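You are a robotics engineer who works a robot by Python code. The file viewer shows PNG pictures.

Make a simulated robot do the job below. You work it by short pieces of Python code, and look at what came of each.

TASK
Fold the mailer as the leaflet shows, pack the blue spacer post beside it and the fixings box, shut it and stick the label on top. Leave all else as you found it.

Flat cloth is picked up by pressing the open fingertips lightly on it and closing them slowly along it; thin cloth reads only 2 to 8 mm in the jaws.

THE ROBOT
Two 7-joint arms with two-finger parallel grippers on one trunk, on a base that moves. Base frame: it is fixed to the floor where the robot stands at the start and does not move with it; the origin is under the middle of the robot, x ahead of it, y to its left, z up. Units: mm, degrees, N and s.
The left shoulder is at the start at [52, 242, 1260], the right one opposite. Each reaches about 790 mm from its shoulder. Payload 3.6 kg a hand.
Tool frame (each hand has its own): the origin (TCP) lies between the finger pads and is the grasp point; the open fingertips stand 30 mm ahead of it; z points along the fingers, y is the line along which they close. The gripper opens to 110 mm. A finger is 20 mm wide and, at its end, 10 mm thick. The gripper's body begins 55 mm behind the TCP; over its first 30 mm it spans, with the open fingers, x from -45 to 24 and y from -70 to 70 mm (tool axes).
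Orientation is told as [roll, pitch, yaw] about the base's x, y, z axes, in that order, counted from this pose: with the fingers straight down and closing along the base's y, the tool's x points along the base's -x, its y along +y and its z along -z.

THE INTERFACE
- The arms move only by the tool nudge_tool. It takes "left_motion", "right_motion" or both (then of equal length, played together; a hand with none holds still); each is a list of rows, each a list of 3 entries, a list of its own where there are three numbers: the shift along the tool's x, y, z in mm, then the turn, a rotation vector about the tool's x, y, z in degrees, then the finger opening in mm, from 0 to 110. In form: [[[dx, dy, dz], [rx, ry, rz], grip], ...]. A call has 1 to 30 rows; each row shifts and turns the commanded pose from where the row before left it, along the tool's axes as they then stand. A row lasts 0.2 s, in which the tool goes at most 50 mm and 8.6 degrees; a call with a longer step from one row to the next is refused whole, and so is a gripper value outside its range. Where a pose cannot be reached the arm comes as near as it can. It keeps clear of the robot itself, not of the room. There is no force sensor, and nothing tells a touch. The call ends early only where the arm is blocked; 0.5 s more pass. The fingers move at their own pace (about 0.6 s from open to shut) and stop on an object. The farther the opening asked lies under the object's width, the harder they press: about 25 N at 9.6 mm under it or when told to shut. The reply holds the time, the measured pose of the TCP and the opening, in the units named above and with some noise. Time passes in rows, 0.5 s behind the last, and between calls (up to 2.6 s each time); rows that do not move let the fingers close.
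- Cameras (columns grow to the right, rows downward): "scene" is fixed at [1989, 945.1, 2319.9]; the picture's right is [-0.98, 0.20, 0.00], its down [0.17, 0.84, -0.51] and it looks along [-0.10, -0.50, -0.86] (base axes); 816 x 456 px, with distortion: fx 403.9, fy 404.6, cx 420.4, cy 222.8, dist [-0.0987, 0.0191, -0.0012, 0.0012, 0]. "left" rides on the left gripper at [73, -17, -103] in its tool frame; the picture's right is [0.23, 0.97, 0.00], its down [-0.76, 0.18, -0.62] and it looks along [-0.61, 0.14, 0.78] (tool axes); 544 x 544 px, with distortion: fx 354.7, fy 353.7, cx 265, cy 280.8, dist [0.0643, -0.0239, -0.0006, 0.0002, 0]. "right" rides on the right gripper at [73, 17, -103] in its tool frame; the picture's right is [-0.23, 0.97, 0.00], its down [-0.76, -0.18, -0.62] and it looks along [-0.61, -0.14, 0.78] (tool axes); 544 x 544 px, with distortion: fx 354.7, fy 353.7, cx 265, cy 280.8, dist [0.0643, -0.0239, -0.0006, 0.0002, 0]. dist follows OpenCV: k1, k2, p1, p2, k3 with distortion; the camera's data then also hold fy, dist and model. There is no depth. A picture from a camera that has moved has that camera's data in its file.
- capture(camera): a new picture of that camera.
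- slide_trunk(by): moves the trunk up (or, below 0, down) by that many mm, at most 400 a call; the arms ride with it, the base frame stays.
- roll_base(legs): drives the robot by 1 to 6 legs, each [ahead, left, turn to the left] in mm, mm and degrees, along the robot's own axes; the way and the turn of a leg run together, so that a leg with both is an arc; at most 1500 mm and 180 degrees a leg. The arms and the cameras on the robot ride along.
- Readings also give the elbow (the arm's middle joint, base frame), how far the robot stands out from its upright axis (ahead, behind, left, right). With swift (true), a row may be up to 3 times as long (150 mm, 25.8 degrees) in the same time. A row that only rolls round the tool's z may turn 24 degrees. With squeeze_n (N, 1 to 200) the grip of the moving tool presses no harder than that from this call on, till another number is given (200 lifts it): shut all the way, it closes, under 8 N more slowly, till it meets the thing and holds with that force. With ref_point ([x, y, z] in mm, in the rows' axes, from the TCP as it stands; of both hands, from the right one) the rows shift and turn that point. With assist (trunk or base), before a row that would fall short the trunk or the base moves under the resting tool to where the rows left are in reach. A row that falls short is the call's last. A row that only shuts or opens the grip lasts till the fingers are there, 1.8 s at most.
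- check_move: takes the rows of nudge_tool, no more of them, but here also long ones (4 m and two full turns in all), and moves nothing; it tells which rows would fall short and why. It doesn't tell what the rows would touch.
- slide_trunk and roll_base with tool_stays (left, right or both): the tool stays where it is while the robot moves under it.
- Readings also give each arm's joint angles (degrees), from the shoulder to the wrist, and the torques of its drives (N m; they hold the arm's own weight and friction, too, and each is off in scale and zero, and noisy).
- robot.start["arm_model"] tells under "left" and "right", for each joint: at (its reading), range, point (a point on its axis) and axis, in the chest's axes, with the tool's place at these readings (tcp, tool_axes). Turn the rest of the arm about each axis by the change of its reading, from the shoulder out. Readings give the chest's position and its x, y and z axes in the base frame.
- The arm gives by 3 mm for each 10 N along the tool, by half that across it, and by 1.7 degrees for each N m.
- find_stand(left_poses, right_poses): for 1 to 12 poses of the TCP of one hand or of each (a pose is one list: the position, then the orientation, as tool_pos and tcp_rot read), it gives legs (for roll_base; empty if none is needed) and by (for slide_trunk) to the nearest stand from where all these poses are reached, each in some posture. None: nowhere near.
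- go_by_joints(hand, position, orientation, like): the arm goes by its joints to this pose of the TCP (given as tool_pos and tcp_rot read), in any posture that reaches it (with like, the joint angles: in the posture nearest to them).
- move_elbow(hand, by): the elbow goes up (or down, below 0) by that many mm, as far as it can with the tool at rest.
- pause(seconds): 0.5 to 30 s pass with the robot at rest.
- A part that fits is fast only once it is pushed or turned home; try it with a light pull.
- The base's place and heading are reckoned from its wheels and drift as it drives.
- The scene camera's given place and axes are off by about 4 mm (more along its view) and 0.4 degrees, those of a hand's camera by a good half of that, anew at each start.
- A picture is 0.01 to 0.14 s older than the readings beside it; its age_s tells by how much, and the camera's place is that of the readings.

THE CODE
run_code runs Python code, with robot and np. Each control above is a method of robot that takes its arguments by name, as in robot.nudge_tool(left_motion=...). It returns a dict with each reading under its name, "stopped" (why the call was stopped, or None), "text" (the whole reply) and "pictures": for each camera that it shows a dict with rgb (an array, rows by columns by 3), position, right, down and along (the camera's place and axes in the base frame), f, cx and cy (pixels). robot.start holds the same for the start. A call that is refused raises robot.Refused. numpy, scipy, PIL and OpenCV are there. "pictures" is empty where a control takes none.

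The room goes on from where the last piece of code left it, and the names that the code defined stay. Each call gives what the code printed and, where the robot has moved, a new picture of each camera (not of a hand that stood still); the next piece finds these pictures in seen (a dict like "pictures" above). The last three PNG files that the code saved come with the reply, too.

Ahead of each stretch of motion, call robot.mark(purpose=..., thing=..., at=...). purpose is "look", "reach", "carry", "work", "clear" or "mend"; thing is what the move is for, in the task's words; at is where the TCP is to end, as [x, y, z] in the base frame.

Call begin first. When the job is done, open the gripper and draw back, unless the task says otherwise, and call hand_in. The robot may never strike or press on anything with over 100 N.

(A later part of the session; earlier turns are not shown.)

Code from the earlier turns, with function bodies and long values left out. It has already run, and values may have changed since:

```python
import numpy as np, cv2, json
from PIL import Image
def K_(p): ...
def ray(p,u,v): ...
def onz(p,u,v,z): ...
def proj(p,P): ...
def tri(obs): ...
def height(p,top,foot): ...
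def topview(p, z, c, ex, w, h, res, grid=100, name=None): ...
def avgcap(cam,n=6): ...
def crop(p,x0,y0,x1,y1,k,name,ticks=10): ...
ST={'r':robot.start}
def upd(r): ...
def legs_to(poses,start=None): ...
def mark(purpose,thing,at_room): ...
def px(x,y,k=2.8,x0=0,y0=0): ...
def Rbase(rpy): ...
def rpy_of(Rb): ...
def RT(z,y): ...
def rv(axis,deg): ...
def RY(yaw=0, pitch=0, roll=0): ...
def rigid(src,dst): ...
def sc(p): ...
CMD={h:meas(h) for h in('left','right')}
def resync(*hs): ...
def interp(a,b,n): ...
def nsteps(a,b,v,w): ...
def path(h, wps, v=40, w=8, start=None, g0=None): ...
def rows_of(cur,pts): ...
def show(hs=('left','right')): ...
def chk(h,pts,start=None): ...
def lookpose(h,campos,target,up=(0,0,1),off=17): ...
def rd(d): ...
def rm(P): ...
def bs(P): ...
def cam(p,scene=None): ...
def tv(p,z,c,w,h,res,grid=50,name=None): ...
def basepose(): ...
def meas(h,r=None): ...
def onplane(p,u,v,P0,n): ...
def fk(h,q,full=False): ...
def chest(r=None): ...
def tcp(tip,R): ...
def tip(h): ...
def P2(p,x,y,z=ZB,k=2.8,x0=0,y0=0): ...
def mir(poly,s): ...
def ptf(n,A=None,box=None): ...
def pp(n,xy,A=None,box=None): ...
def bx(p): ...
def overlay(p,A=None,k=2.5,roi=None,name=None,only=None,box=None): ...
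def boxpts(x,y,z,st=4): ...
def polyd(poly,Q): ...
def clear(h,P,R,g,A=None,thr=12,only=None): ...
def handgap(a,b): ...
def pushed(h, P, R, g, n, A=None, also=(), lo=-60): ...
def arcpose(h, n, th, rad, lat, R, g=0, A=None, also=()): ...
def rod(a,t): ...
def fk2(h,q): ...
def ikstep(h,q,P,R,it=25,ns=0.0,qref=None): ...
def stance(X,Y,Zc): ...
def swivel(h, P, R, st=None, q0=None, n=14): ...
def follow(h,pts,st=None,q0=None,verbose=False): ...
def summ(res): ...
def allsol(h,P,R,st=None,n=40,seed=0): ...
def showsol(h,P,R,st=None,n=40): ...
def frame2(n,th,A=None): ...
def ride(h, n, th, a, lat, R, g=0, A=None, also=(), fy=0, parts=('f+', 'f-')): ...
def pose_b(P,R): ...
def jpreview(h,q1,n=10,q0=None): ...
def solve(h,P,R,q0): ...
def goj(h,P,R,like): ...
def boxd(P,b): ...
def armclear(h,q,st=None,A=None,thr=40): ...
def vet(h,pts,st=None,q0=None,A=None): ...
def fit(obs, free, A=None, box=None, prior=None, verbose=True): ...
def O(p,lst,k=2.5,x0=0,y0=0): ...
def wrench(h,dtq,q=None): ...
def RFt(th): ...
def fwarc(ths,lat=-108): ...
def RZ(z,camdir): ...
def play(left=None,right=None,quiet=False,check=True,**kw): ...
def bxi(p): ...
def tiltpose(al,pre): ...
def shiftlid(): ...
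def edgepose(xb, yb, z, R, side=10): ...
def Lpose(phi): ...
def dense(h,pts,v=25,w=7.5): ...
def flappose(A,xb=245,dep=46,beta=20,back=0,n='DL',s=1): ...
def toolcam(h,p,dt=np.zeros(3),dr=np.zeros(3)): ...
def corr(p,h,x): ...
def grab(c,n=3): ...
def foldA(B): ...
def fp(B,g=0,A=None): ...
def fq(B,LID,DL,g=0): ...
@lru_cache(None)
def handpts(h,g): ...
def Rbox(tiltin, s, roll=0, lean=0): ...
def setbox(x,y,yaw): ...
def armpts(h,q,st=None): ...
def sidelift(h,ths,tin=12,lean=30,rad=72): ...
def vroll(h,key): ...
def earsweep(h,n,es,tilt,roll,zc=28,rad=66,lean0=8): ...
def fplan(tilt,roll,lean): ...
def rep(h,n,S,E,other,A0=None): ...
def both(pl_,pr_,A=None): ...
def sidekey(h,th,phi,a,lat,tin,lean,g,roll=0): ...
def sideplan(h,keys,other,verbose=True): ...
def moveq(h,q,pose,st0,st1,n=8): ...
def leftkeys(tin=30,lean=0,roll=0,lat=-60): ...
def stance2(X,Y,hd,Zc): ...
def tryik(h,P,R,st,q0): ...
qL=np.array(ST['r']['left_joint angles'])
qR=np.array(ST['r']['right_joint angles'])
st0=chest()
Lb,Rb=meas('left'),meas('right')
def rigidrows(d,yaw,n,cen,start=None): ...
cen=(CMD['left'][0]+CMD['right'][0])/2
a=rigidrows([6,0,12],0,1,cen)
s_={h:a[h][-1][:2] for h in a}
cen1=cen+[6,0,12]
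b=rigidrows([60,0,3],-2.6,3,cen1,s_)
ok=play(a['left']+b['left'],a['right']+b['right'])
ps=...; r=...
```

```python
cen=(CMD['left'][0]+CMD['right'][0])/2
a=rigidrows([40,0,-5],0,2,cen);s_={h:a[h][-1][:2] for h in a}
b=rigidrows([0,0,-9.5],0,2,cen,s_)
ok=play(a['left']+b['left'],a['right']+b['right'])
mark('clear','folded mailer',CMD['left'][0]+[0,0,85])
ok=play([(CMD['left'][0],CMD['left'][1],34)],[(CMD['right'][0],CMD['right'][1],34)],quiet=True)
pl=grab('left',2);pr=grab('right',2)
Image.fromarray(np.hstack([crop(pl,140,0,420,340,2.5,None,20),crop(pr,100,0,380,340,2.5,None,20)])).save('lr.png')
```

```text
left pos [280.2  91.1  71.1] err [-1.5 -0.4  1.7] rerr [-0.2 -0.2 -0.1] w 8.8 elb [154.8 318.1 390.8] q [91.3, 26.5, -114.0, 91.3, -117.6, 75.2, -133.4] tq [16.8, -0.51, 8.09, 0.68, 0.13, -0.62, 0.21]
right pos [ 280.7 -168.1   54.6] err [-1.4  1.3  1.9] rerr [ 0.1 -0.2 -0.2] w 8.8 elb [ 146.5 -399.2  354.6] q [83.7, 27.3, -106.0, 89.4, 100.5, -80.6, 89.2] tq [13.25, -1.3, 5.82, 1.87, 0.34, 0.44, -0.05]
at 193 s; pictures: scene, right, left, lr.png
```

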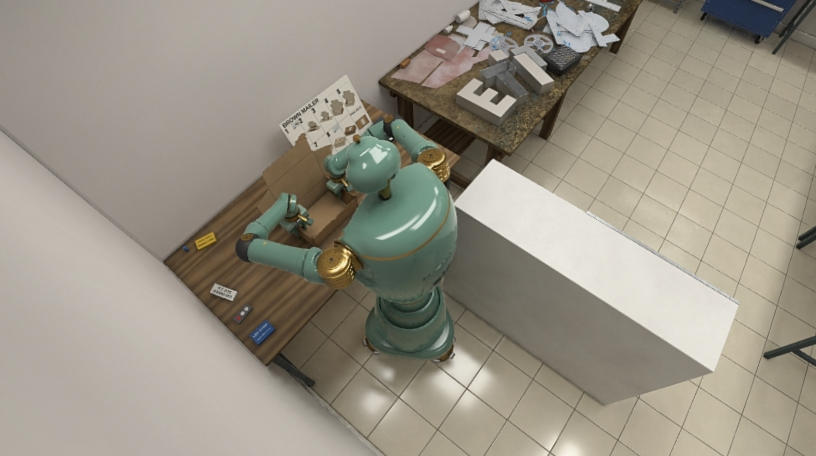

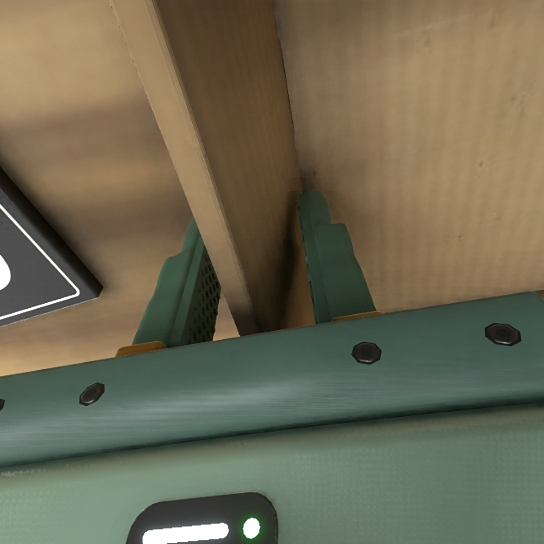

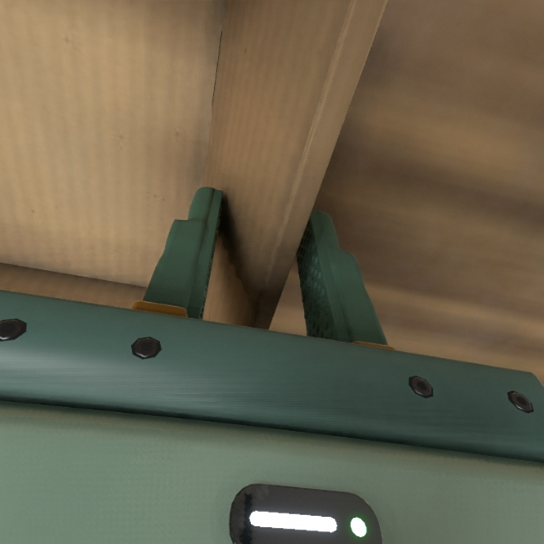

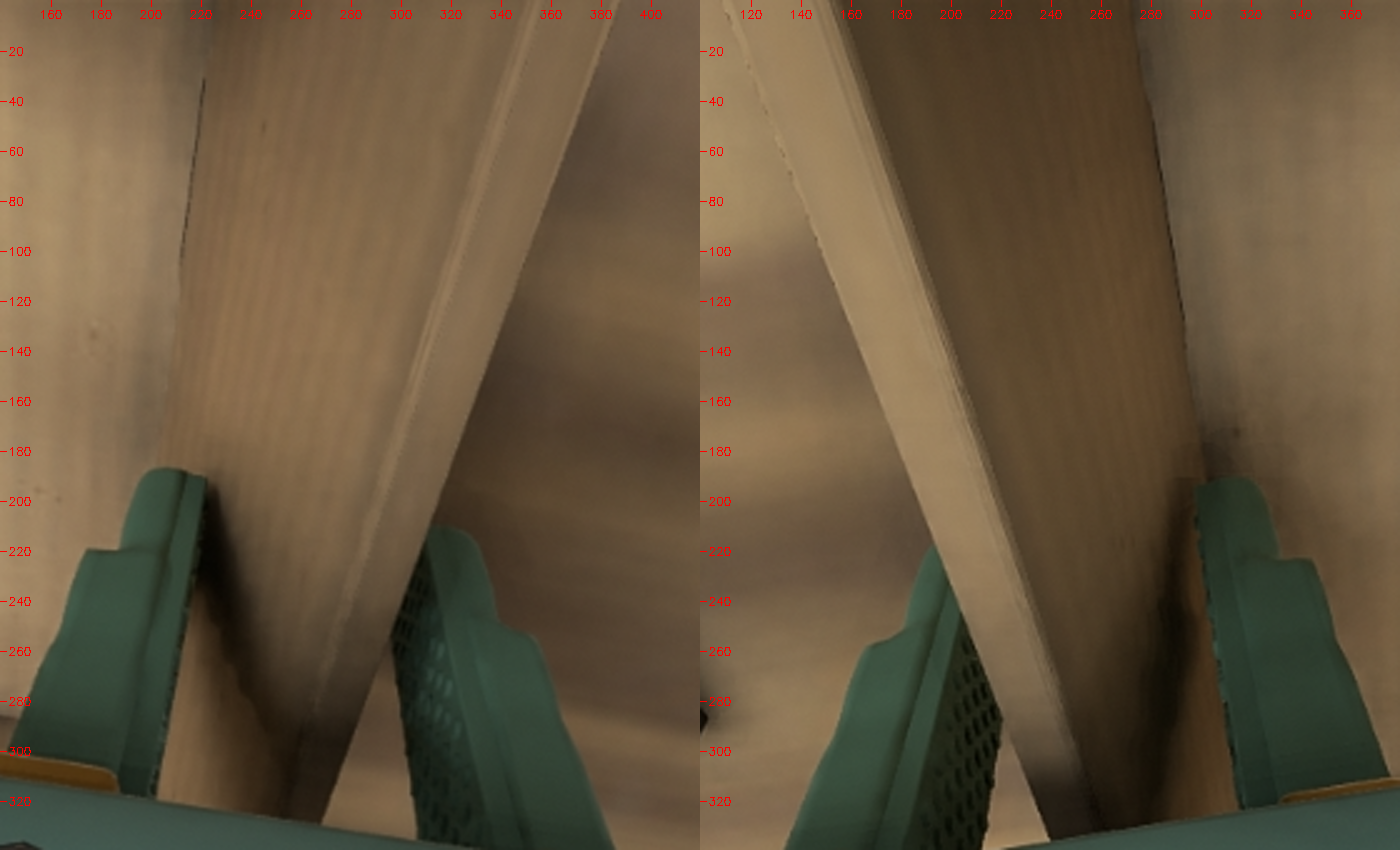

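```python
resync()
Lc,Rc=CMD['left'],CMD['right']
cen=(Lc[0]+Rc[0])/2;setbox(cen[0]-1.4,cen[1]-0.6,0.2)
mark('mend','side wall tabs of the mailer',[Lc[0][0],Lc[0][1],34])
ok=play([(Lc[0],Lc[1],18),(Lc[0],Lc[1],0),(Lc[0]+[0,0,1],Lc[1],0),(Lc[0]+[0,0,1],Lc[1],0)],[(Rc[0],Rc[1],18),(Rc[0],Rc[1],0),(Rc[0]+[0,0,1],Rc[1],0),(Rc[0]+[0,0,1],Rc[1],0)])
pl=grab('left',3);pr=grab('right',3)
Image.fromarray(np.hstack([crop(pl,220,0,380,220,4,None,20),crop(pr,130,0,290,220,4,None,20)])).save('lr.png')
```

```text
left pos [281.4  91.5  73.4] err [-1.1  2.6 -0.6] rerr [ 0.  -0.1  0.3] w 8.5 elb [153.1 316.1 392.8] q [91.5, 26.6, -113.9, 91.4, -117.3, 75.4, -133.4] tq [16.41, -0.43, 6.95, 0.3, 0.16, -0.24, 0.04]
right pos [ 279.6 -170.    54. ] err [-0.7 -3.3  0.2] rerr [-0.4 -0.2 -0.3] w 8.9 elb [ 150.2 -400.1  358.6] q [83.7, 27.0, -106.1, 89.3, 100.4, -80.9, 89.3] tq [16.01, -1.58, 7.55, 1.64, 0.25, 0.51, -0.05]
at 195 s; pictures: scene, right, left, lr.png
```

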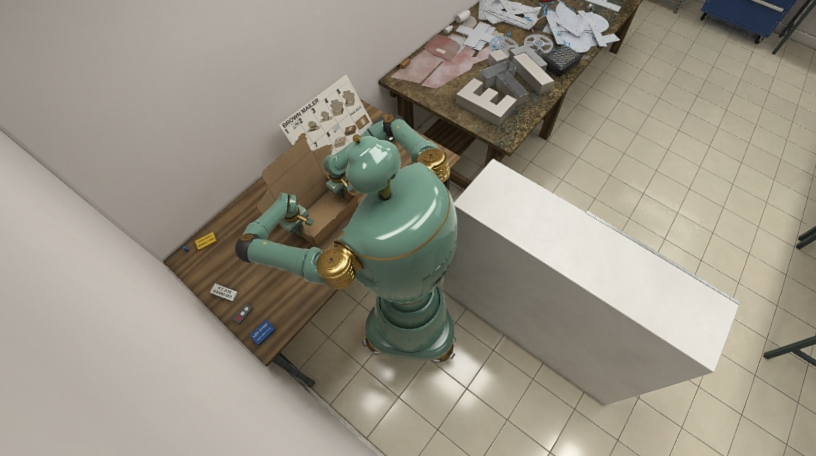

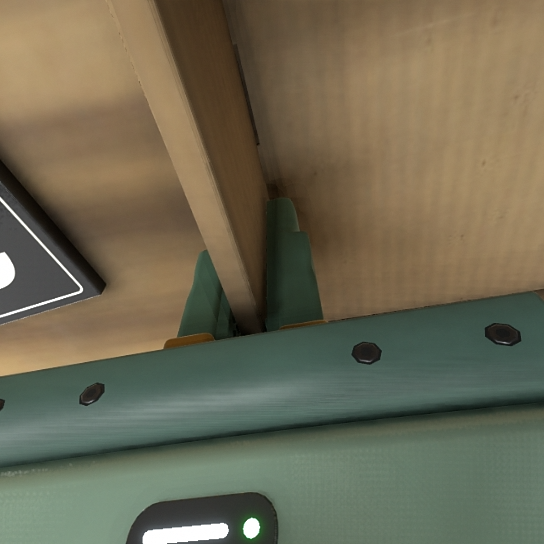

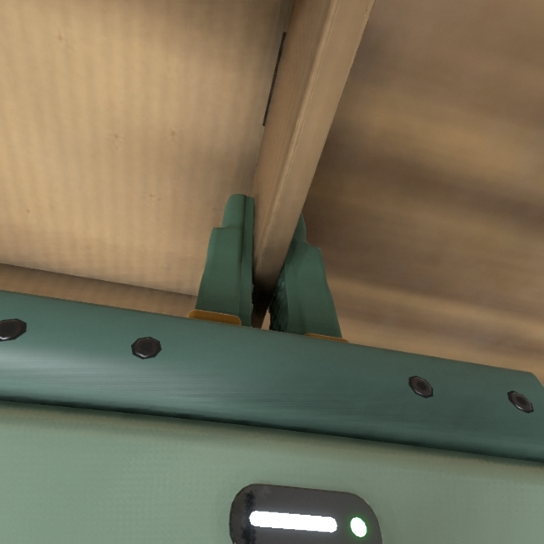

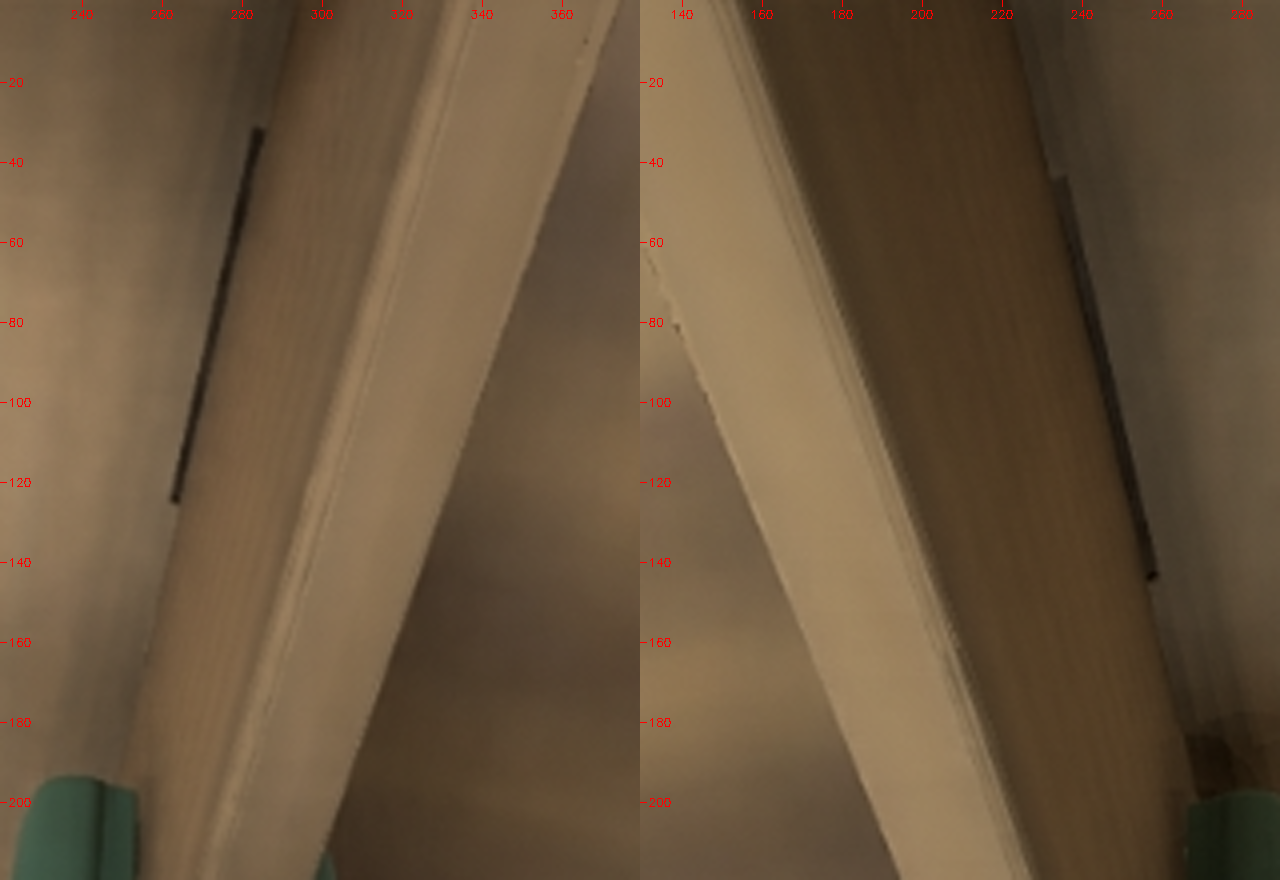

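```python
Lt=np.array([CMD['left'][0][0],CMD['left'][0][1]+2.3,38]);Rt_=np.array([CMD['right'][0][0],CMD['right'][0][1]-2.6,38])
pL=[(p,R,0) for p,R in interp(CMD['left'],(Lt,CMD['left'][1]),7)];pR=[(p,R,0) for p,R in interp(CMD['right'],(Rt_,CMD['right'][1]),7)]
ok=play([pL[0][:0]+(CMD['left'][0],CMD['left'][1],0)]+pL,[(CMD['right'][0],CMD['right'][1],0)]+pR,squeeze_n=12)
pl=grab('left',3);pr=grab('right',3)
Image.fromarray(np.hstack([crop(pl,200,0,460,340,2.5,None,20),crop(pr,60,0,320,340,2.5,None,20)])).save('lr.png')
```

```text
left pos [282.3  91.6  42.6] err [-0.3  0.4  4.6] rerr [-0.2 -0.3 -0. ] w 9.4 elb [155.8 309.1 375.9] q [87.9, 25.3, -114.5, 87.8, -118.4, 72.3, -133.5] tq [9.65, 1.9, 1.6, -0.65, -0.03, 0.24, -0.04]
right pos [ 280.3 -169.1   43. ] err [-0.   0.2  5. ] rerr [-0.3 -0.4 -0.3] w 9.0 elb [ 148.9 -395.7  350.5] q [82.3, 26.6, -106.1, 87.9, 99.0, -79.7, 88.6] tq [10.25, 0.79, 3.51, -0.3, -0.13, -0.32, 0.0]
at 197 s; pictures: scene, right, left, lr.png
```

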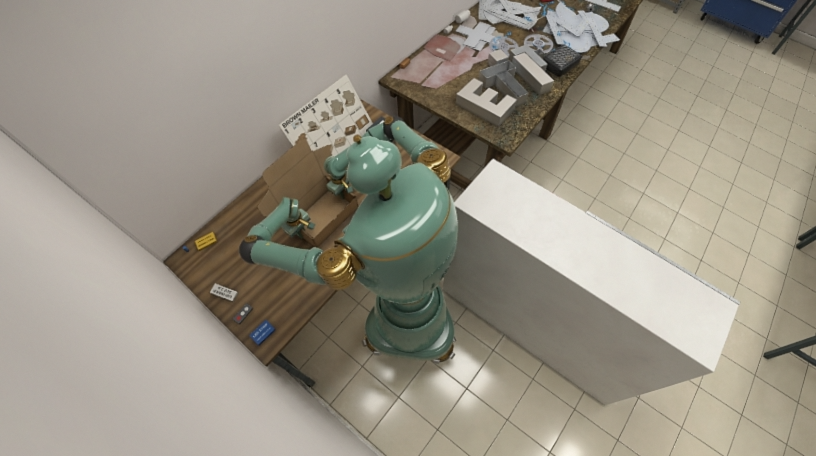

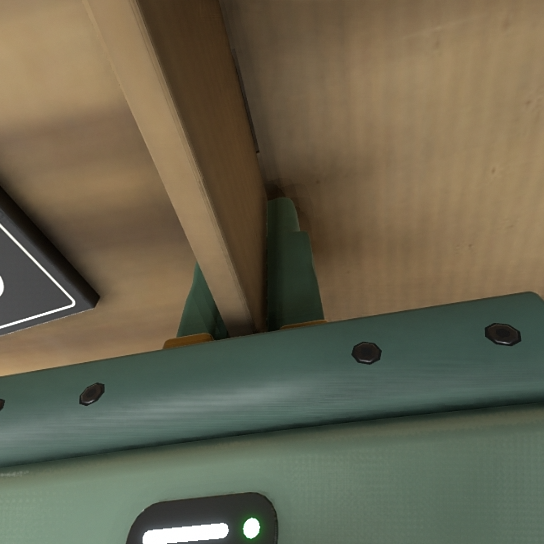

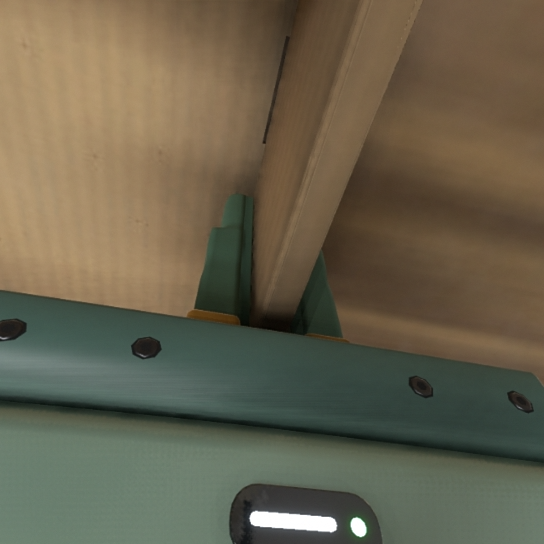

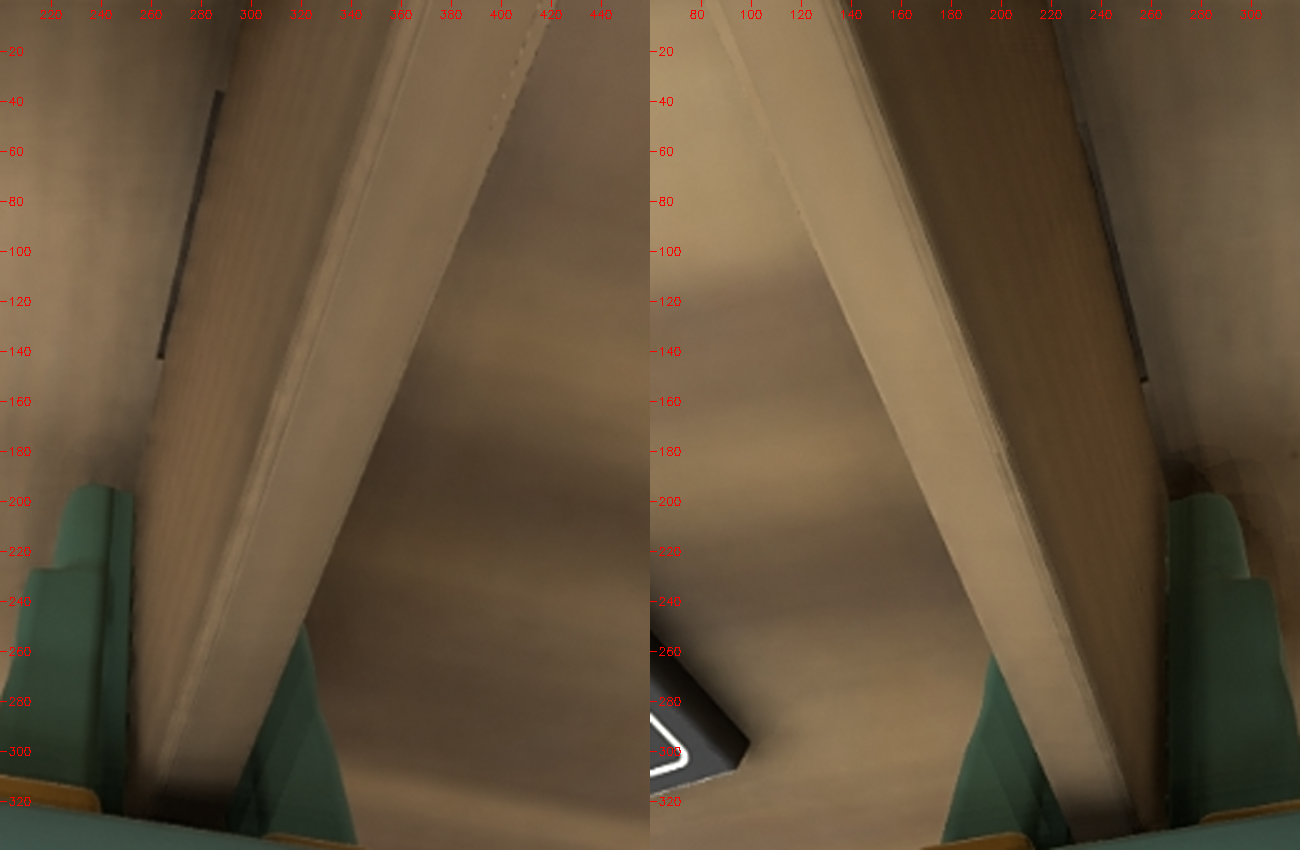

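```python
pL=[(CMD['left'][0]-[0,0,d],CMD['left'][1],0) for d in(2,4,6,8,10,10)];pR=[(CMD['right'][0]-[0,0,d],CMD['right'][1],0) for d in(2,4,6,8,10,10)]
ok=play(pL,pR,squeeze_n=8)
pl=grab('left',3);pr=grab('right',3)
Image.fromarray(np.hstack([crop(pl,200,0,460,340,2.5,None,20),crop(pr,60,0,320,340,2.5,None,20)])).save('lr.png')
```

```text
left pos [281.7  92.9  33.8] err [-0.9  1.7  5.8] rerr [-0.1 -0.3 -0. ] w 9.2 elb [155.4 307.3 368.7] q [86.7, 24.7, -114.6, 86.2, -118.6, 71.4, -133.7] tq [10.09, 1.63, 2.09, -0.82, -0.47, -0.59, 0.09]
right pos [ 278.7 -168.8   36.5] err [-1.6  0.4  8.5] rerr [-0.1 -0.3 -0.5] w 9.1 elb [ 147.1 -393.6  344.4] q [81.2, 26.1, -106.2, 86.7, 98.2, -78.9, 87.9] tq [9.29, -0.43, 2.61, 1.29, 0.34, -0.02, 0.04]
at 198 s; pictures: scene, right, left, lr.png
```

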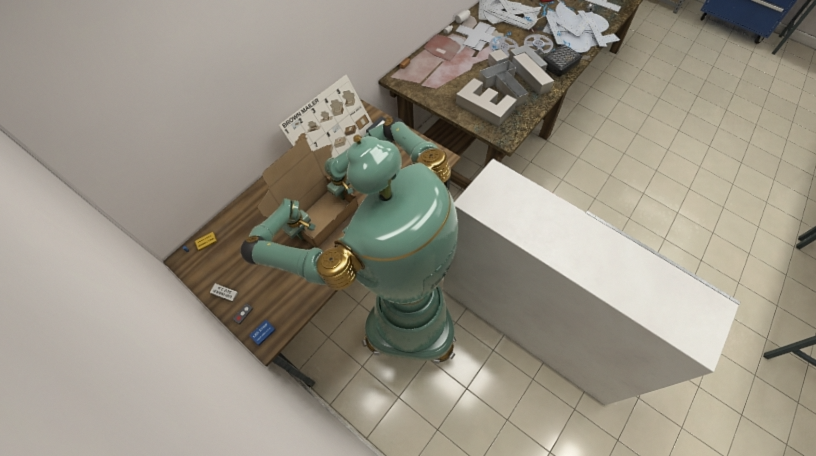

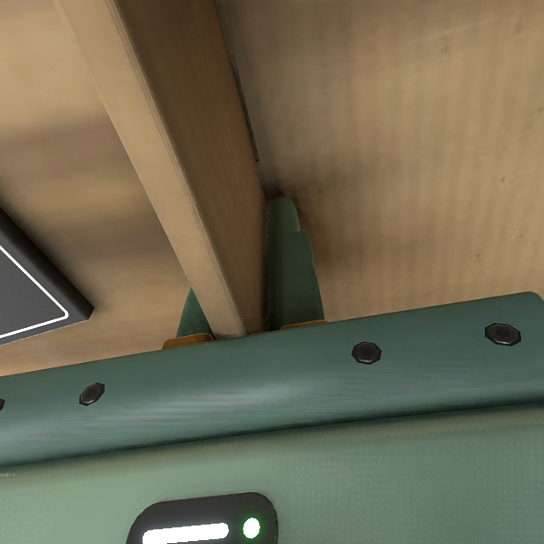

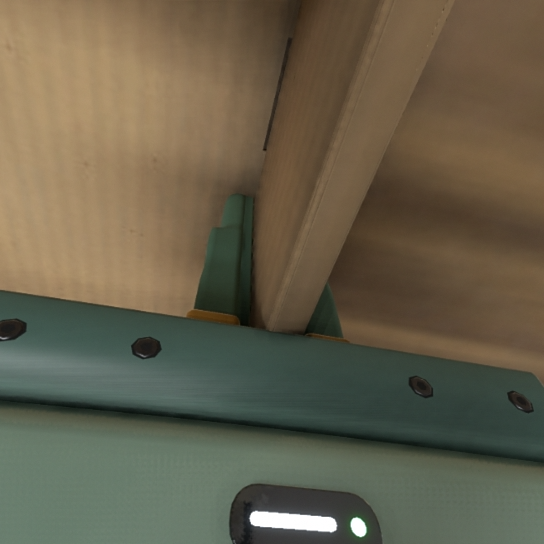

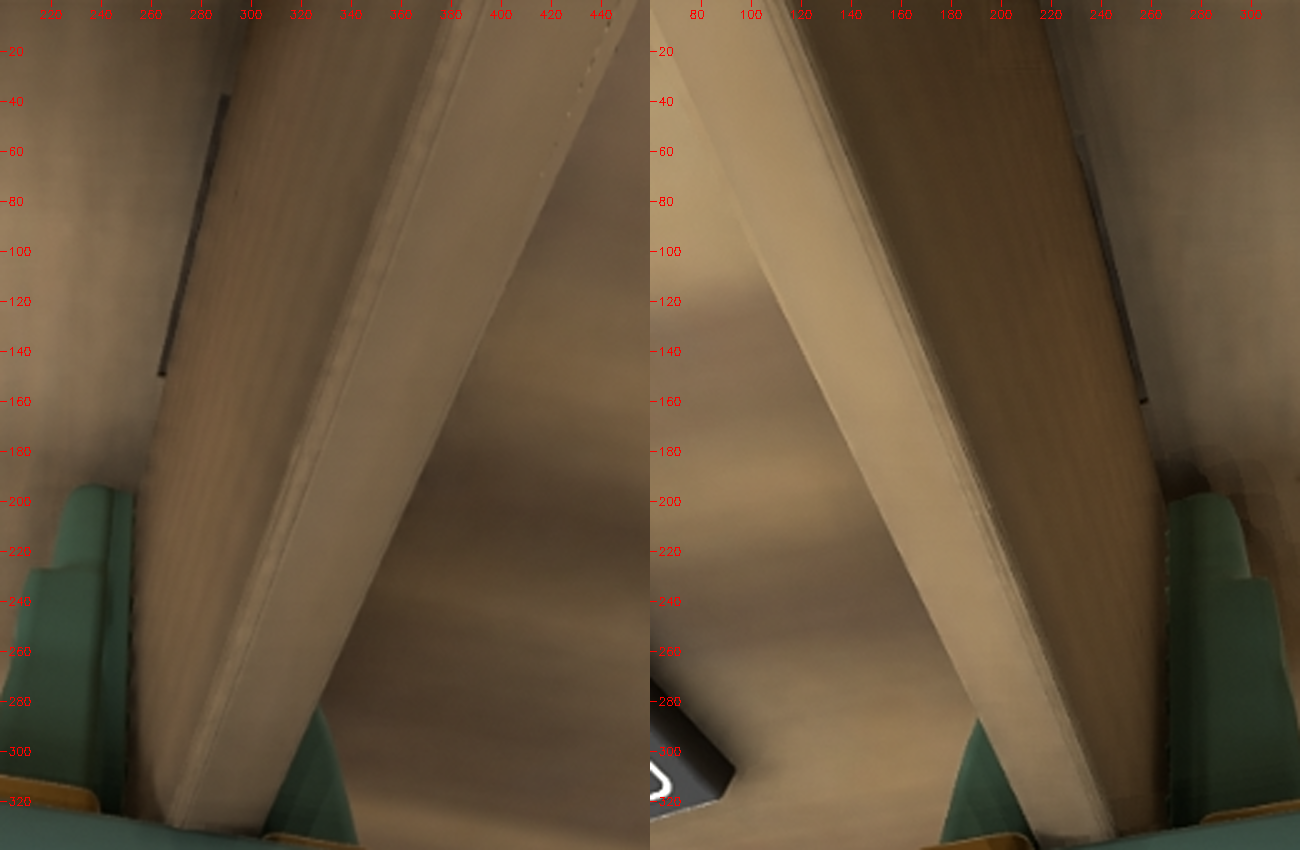

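```python
gs=(8,8,11,11,14,18)
ok=play([(CMD['left'][0]-[0,0,1],CMD['left'][1],g) for g in gs],[(CMD['right'][0],CMD['right'][1],g) for g in gs])
pl=grab('left',3);pr=grab('right',3)
Image.fromarray(np.hstack([crop(pl,200,0,460,340,2.5,None,20),crop(pr,60,0,320,340,2.5,None,20)])).save('lr.png')
```

```text
left pos [281.3  91.   32.5] err [-1.3 -0.2  5.5] rerr [-0.5 -0.1  0.2] w 17.6 elb [154.4 306.7 364.4] q [86.4, 24.8, -114.5, 86.0, -118.2, 71.1, -133.8] tq [9.97, 1.21, 2.32, -0.24, -0.08, -0.07, -0.07]
right pos [ 278.7 -168.7   32.1] err [-1.6  0.6  4.1] rerr [ 0.1 -0.1 -0.1] w 18.4 elb [ 147.6 -395.   342.5] q [81.0, 26.4, -106.0, 86.8, 98.2, -78.5, 87.2] tq [9.68, 0.59, 3.25, 0.78, 0.08, -0.24, 0.04]
at 200 s; pictures: scene, right, left, lr.png
```

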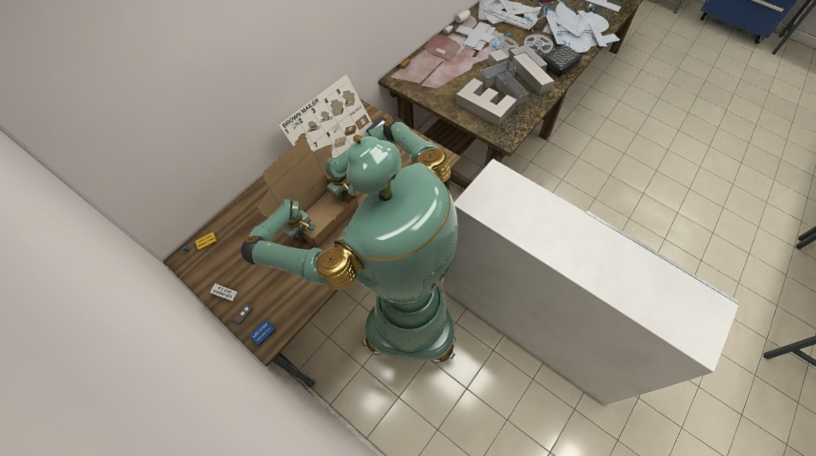

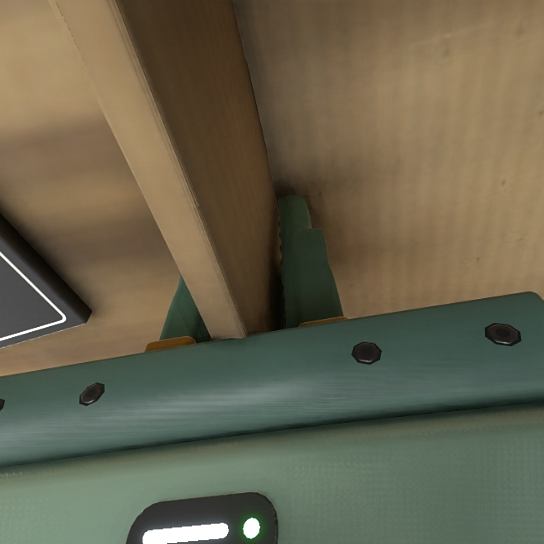

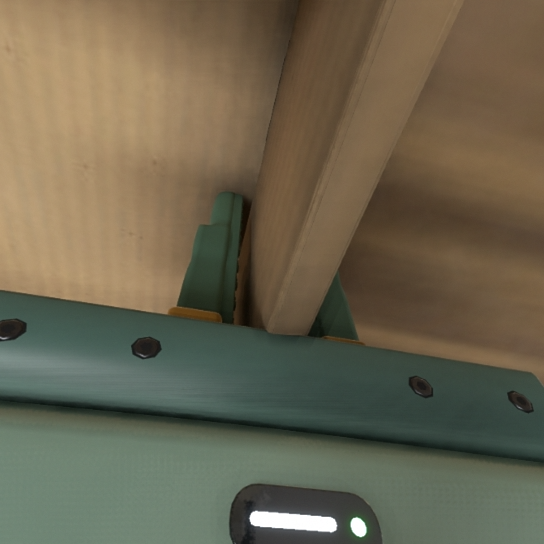

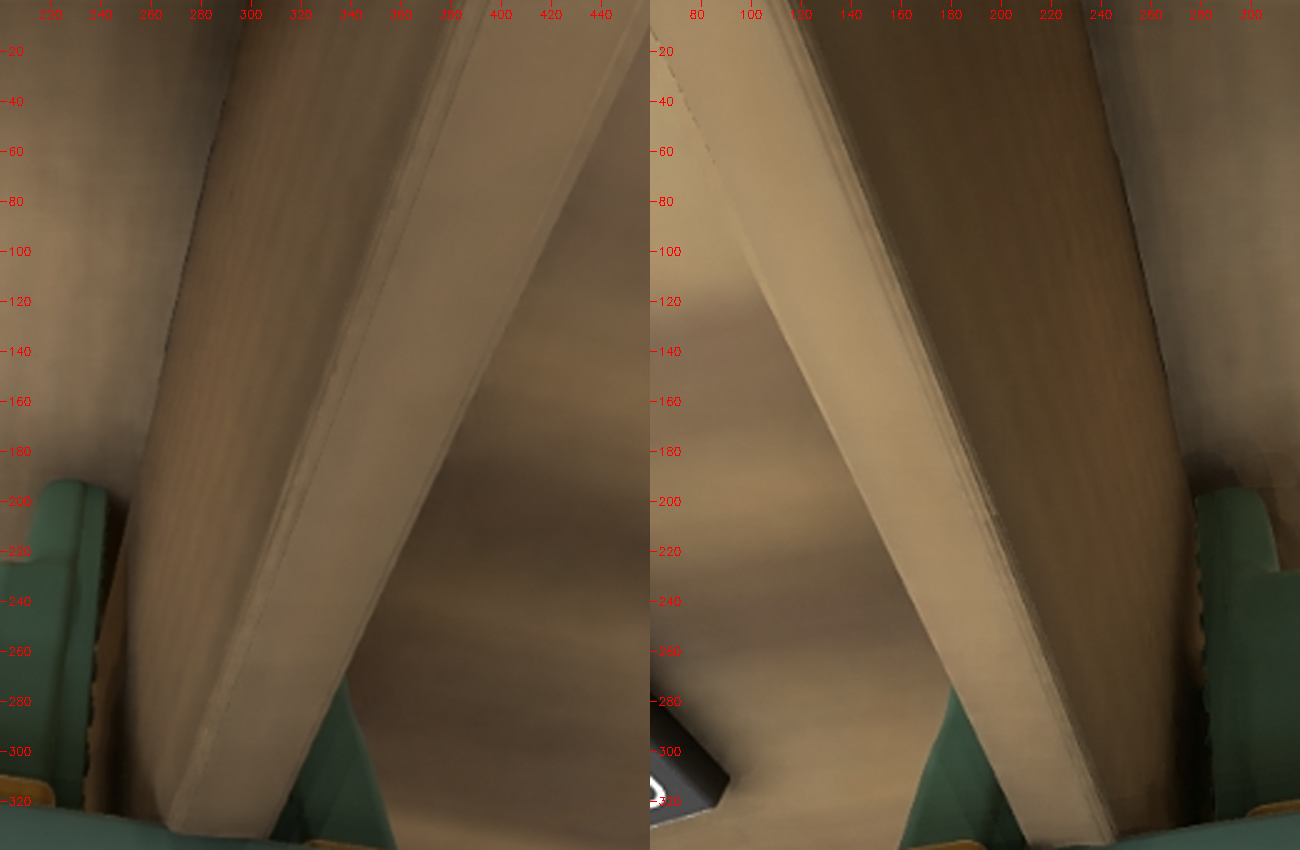

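```python
c=CMD['right']
ok=play(None,[(c[0]-[0,0,d],c[1],g) for d,g in((0,13),(0,9),(0.5,5),(1.5,5),(2.5,5),(2.5,5))],squeeze_n=200)
pr=grab('right',3);i1=crop(pr,160,0,320,240,4,None,20)
c=CMD['right']
ok=play(None,[(c[0],c[1],g) for g in(8.5,8.5,12,12,15,18)])
pr=grab('right',3);i2=crop(pr,160,0,320,240,4,None,20)
Image.fromarray(np.hstack([i1,i2])).save('lr.png')
```

```text
right pos [ 278.6 -168.8   31.9] err [-1.7  0.5  6.4] rerr [-0.1 -0.1 -0.1] w 8.8 elb [ 143.8 -393.8  342.4] q [80.9, 26.1, -106.0, 86.4, 98.3, -78.7, 87.3] tq [9.23, 0.57, 2.41, -1.08, -0.55, -0.03, -0.1]
right pos [ 279.  -168.1   32.7] err [-1.3  1.2  7.2] rerr [ 0.  -0.1 -0.1] w 18.1 elb [ 145.1 -394.6  341.2] q [80.8, 26.2, -106.0, 86.4, 98.1, -78.5, 87.1] tq [10.44, 1.26, 2.85, -1.52, -0.63, -0.32, 0.05]
at 203 s; pictures: scene, lr.png
```

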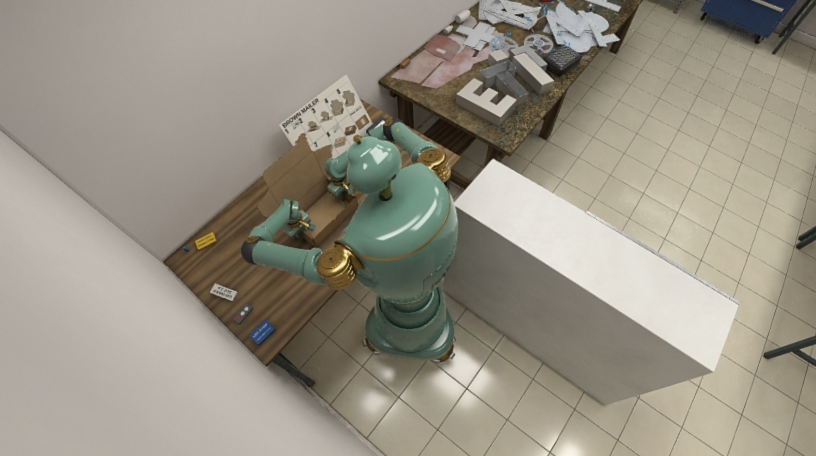

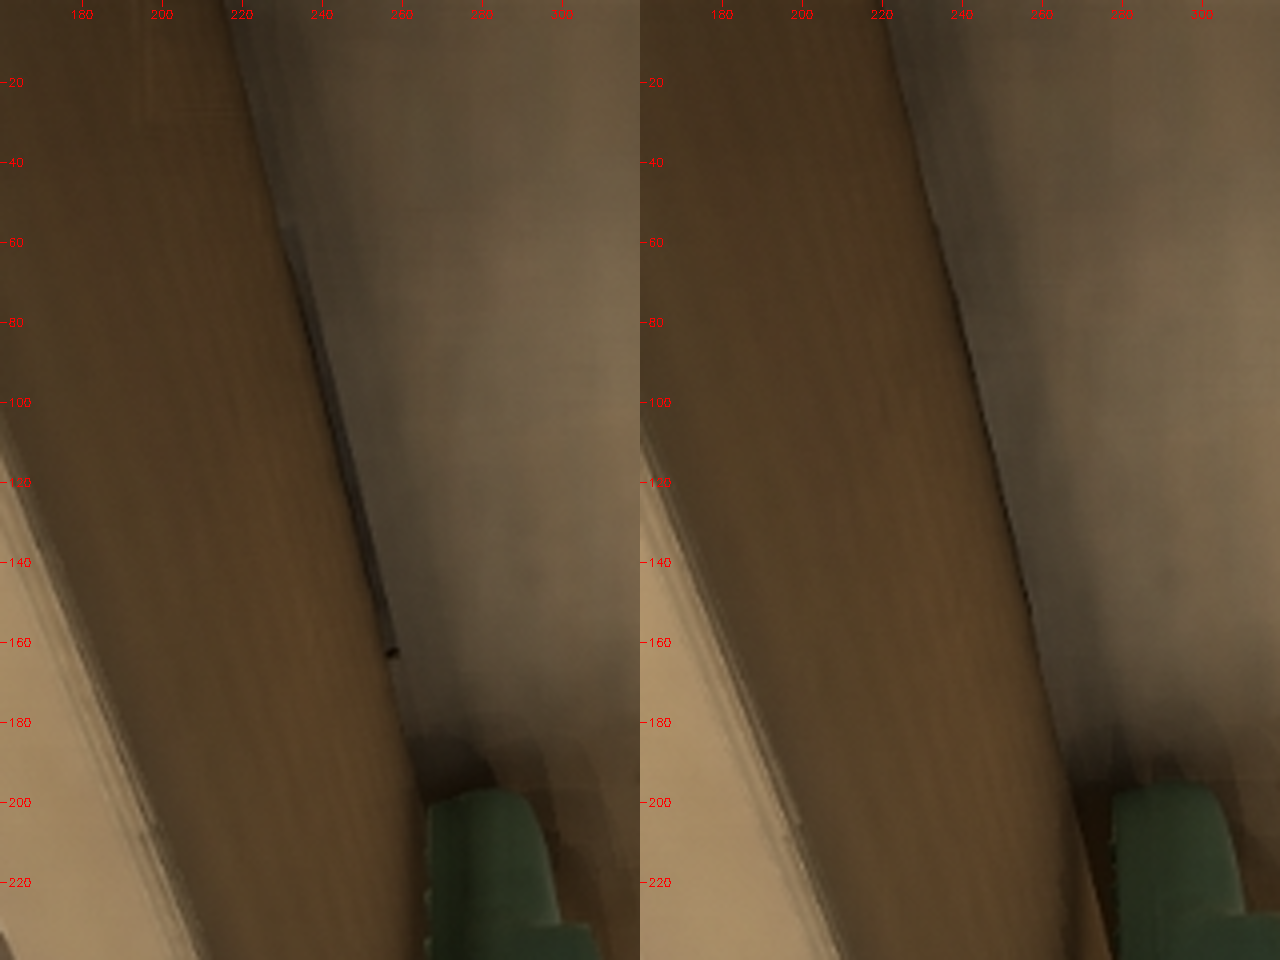

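```python
Lc,Rc=CMD['left'],CMD['right']
mark('clear','side walls of the mailer',Lc[0]+[0,0,20])
ok=play([(Lc[0]+[0,0,d],Lc[1],18) for d in(2,4,6,9,14,20)],[(Rc[0]+[0,0,d],Rc[1],18) for d in(3,5.5,8,11,16,22)],squeeze_n=200)
pl=grab('left',3);pr=grab('right',3)
Image.fromarray(np.hstack([crop(pl,200,0,460,340,2.5,None,20),crop(pr,60,0,320,340,2.5,None,20)])).save('lr.png')
```

```text
left pos [281.8  92.5  46.7] err [-0.7  1.3 -0.3] rerr [-0.3 -0.1  0.2] w 17.6 elb [155.5 312.6 378.3] q [88.4, 25.6, -114.4, 88.4, -118.1, 72.5, -133.2] tq [15.92, -0.01, 5.83, 0.31, 0.05, 0.04, -0.03]
right pos [ 281.8 -170.7   48.8] err [ 1.5 -1.4  1.3] rerr [-0.1 -0.1 -0.3] w 18.1 elb [ 146.2 -402.   352.6] q [82.8, 27.2, -105.7, 88.6, 99.8, -80.4, 88.4] tq [15.38, -0.69, 6.97, 0.97, -0.04, 0.06, 0.05]
at 205 s; pictures: scene, right, left, lr.png
```

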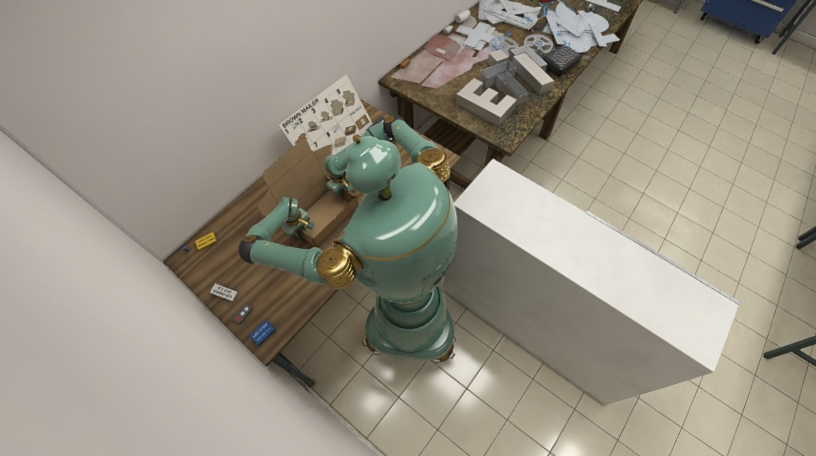

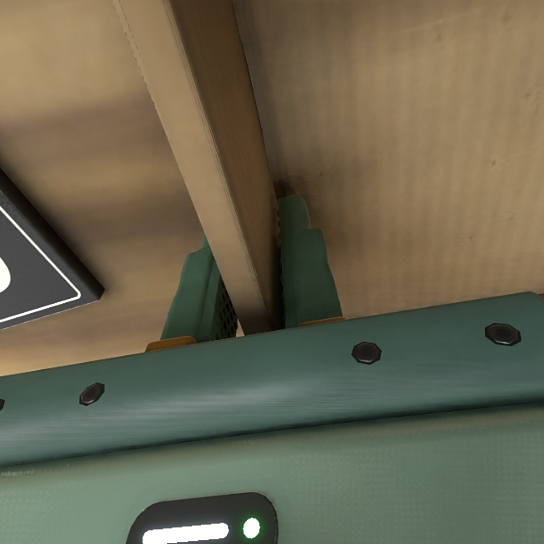

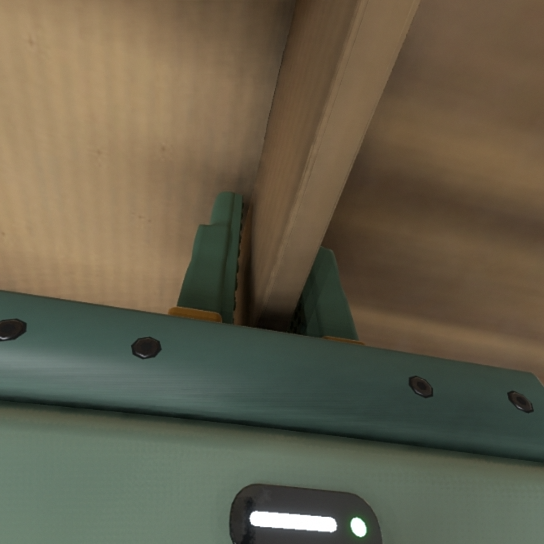

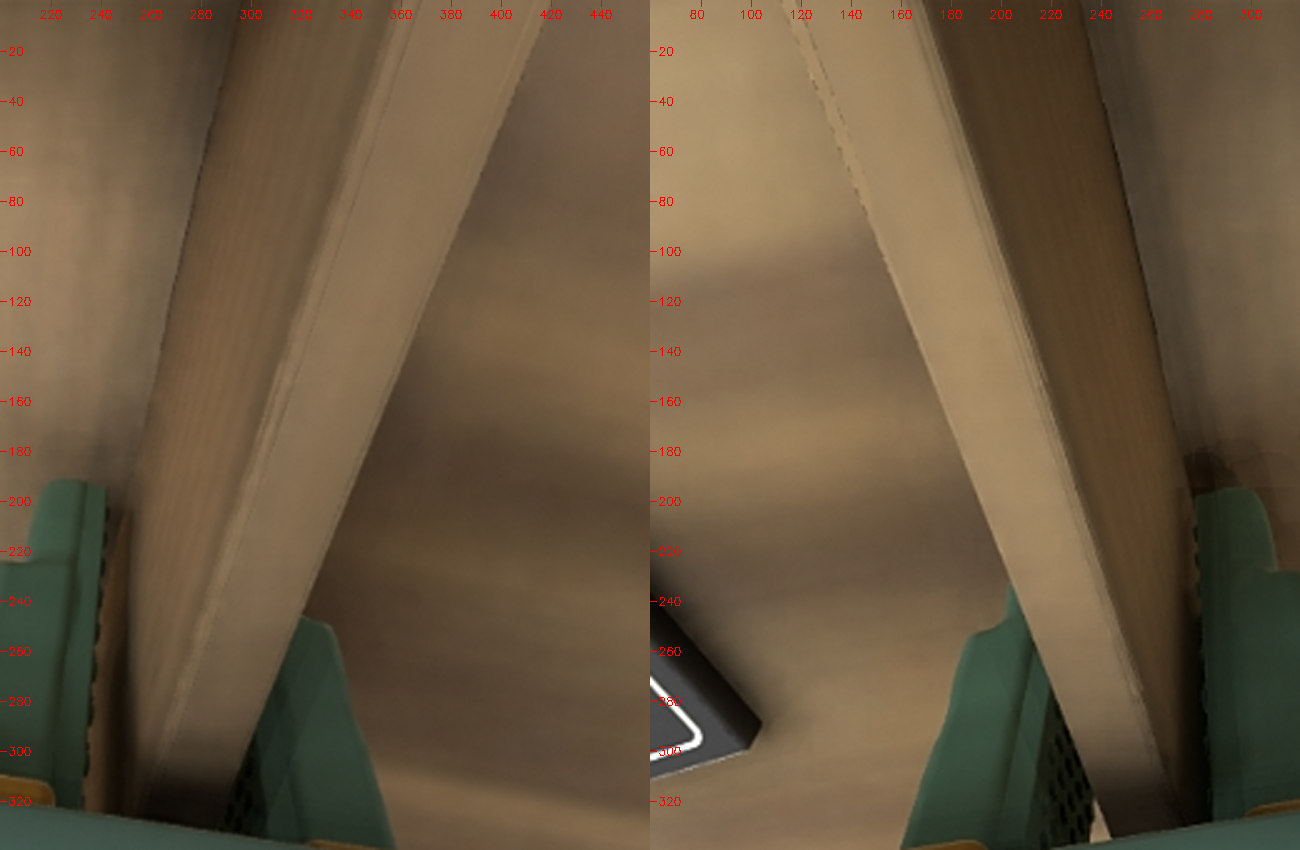

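```python
Lc,Rc=CMD['left'],CMD['right']
ok=play([(Lc[0]+[0,0,d],Lc[1],g) for d,g in((6,24),(16,32),(28,40))],[(Rc[0]+[0,1.5,d],Rc[1],g) for d,g in((6,24),(16,32),(28,40))])
pl=grab('left',3);pr=grab('right',3)
Image.fromarray(np.hstack([crop(pl,170,0,430,340,2.5,None,20),crop(pr,110,0,370,340,2.5,None,20)])).save('lr.png')
```

```text
left pos [282.1  90.8  74.8] err [-0.5 -0.4 -0.2] rerr [-0.4 -0.1  0.2] w 39.7 elb [156.6 317.9 391.9] q [92.0, 27.0, -114.0, 91.9, -117.0, 75.1, -133.4] tq [15.71, 0.97, 5.82, 0.49, -0.03, 0.11, 0.02]
right pos [ 280.  -169.4   76. ] err [-0.3 -1.6  0.5] rerr [-0.1 -0.   0. ] w 39.7 elb [ 147.1 -405.4  371.7] q [86.0, 28.3, -105.2, 91.9, 103.0, -83.3, 90.4] tq [15.83, -0.4, 6.99, 0.72, 0.11, 0.06, 0.01]
at 206 s; pictures: scene, right, left, lr.png
```

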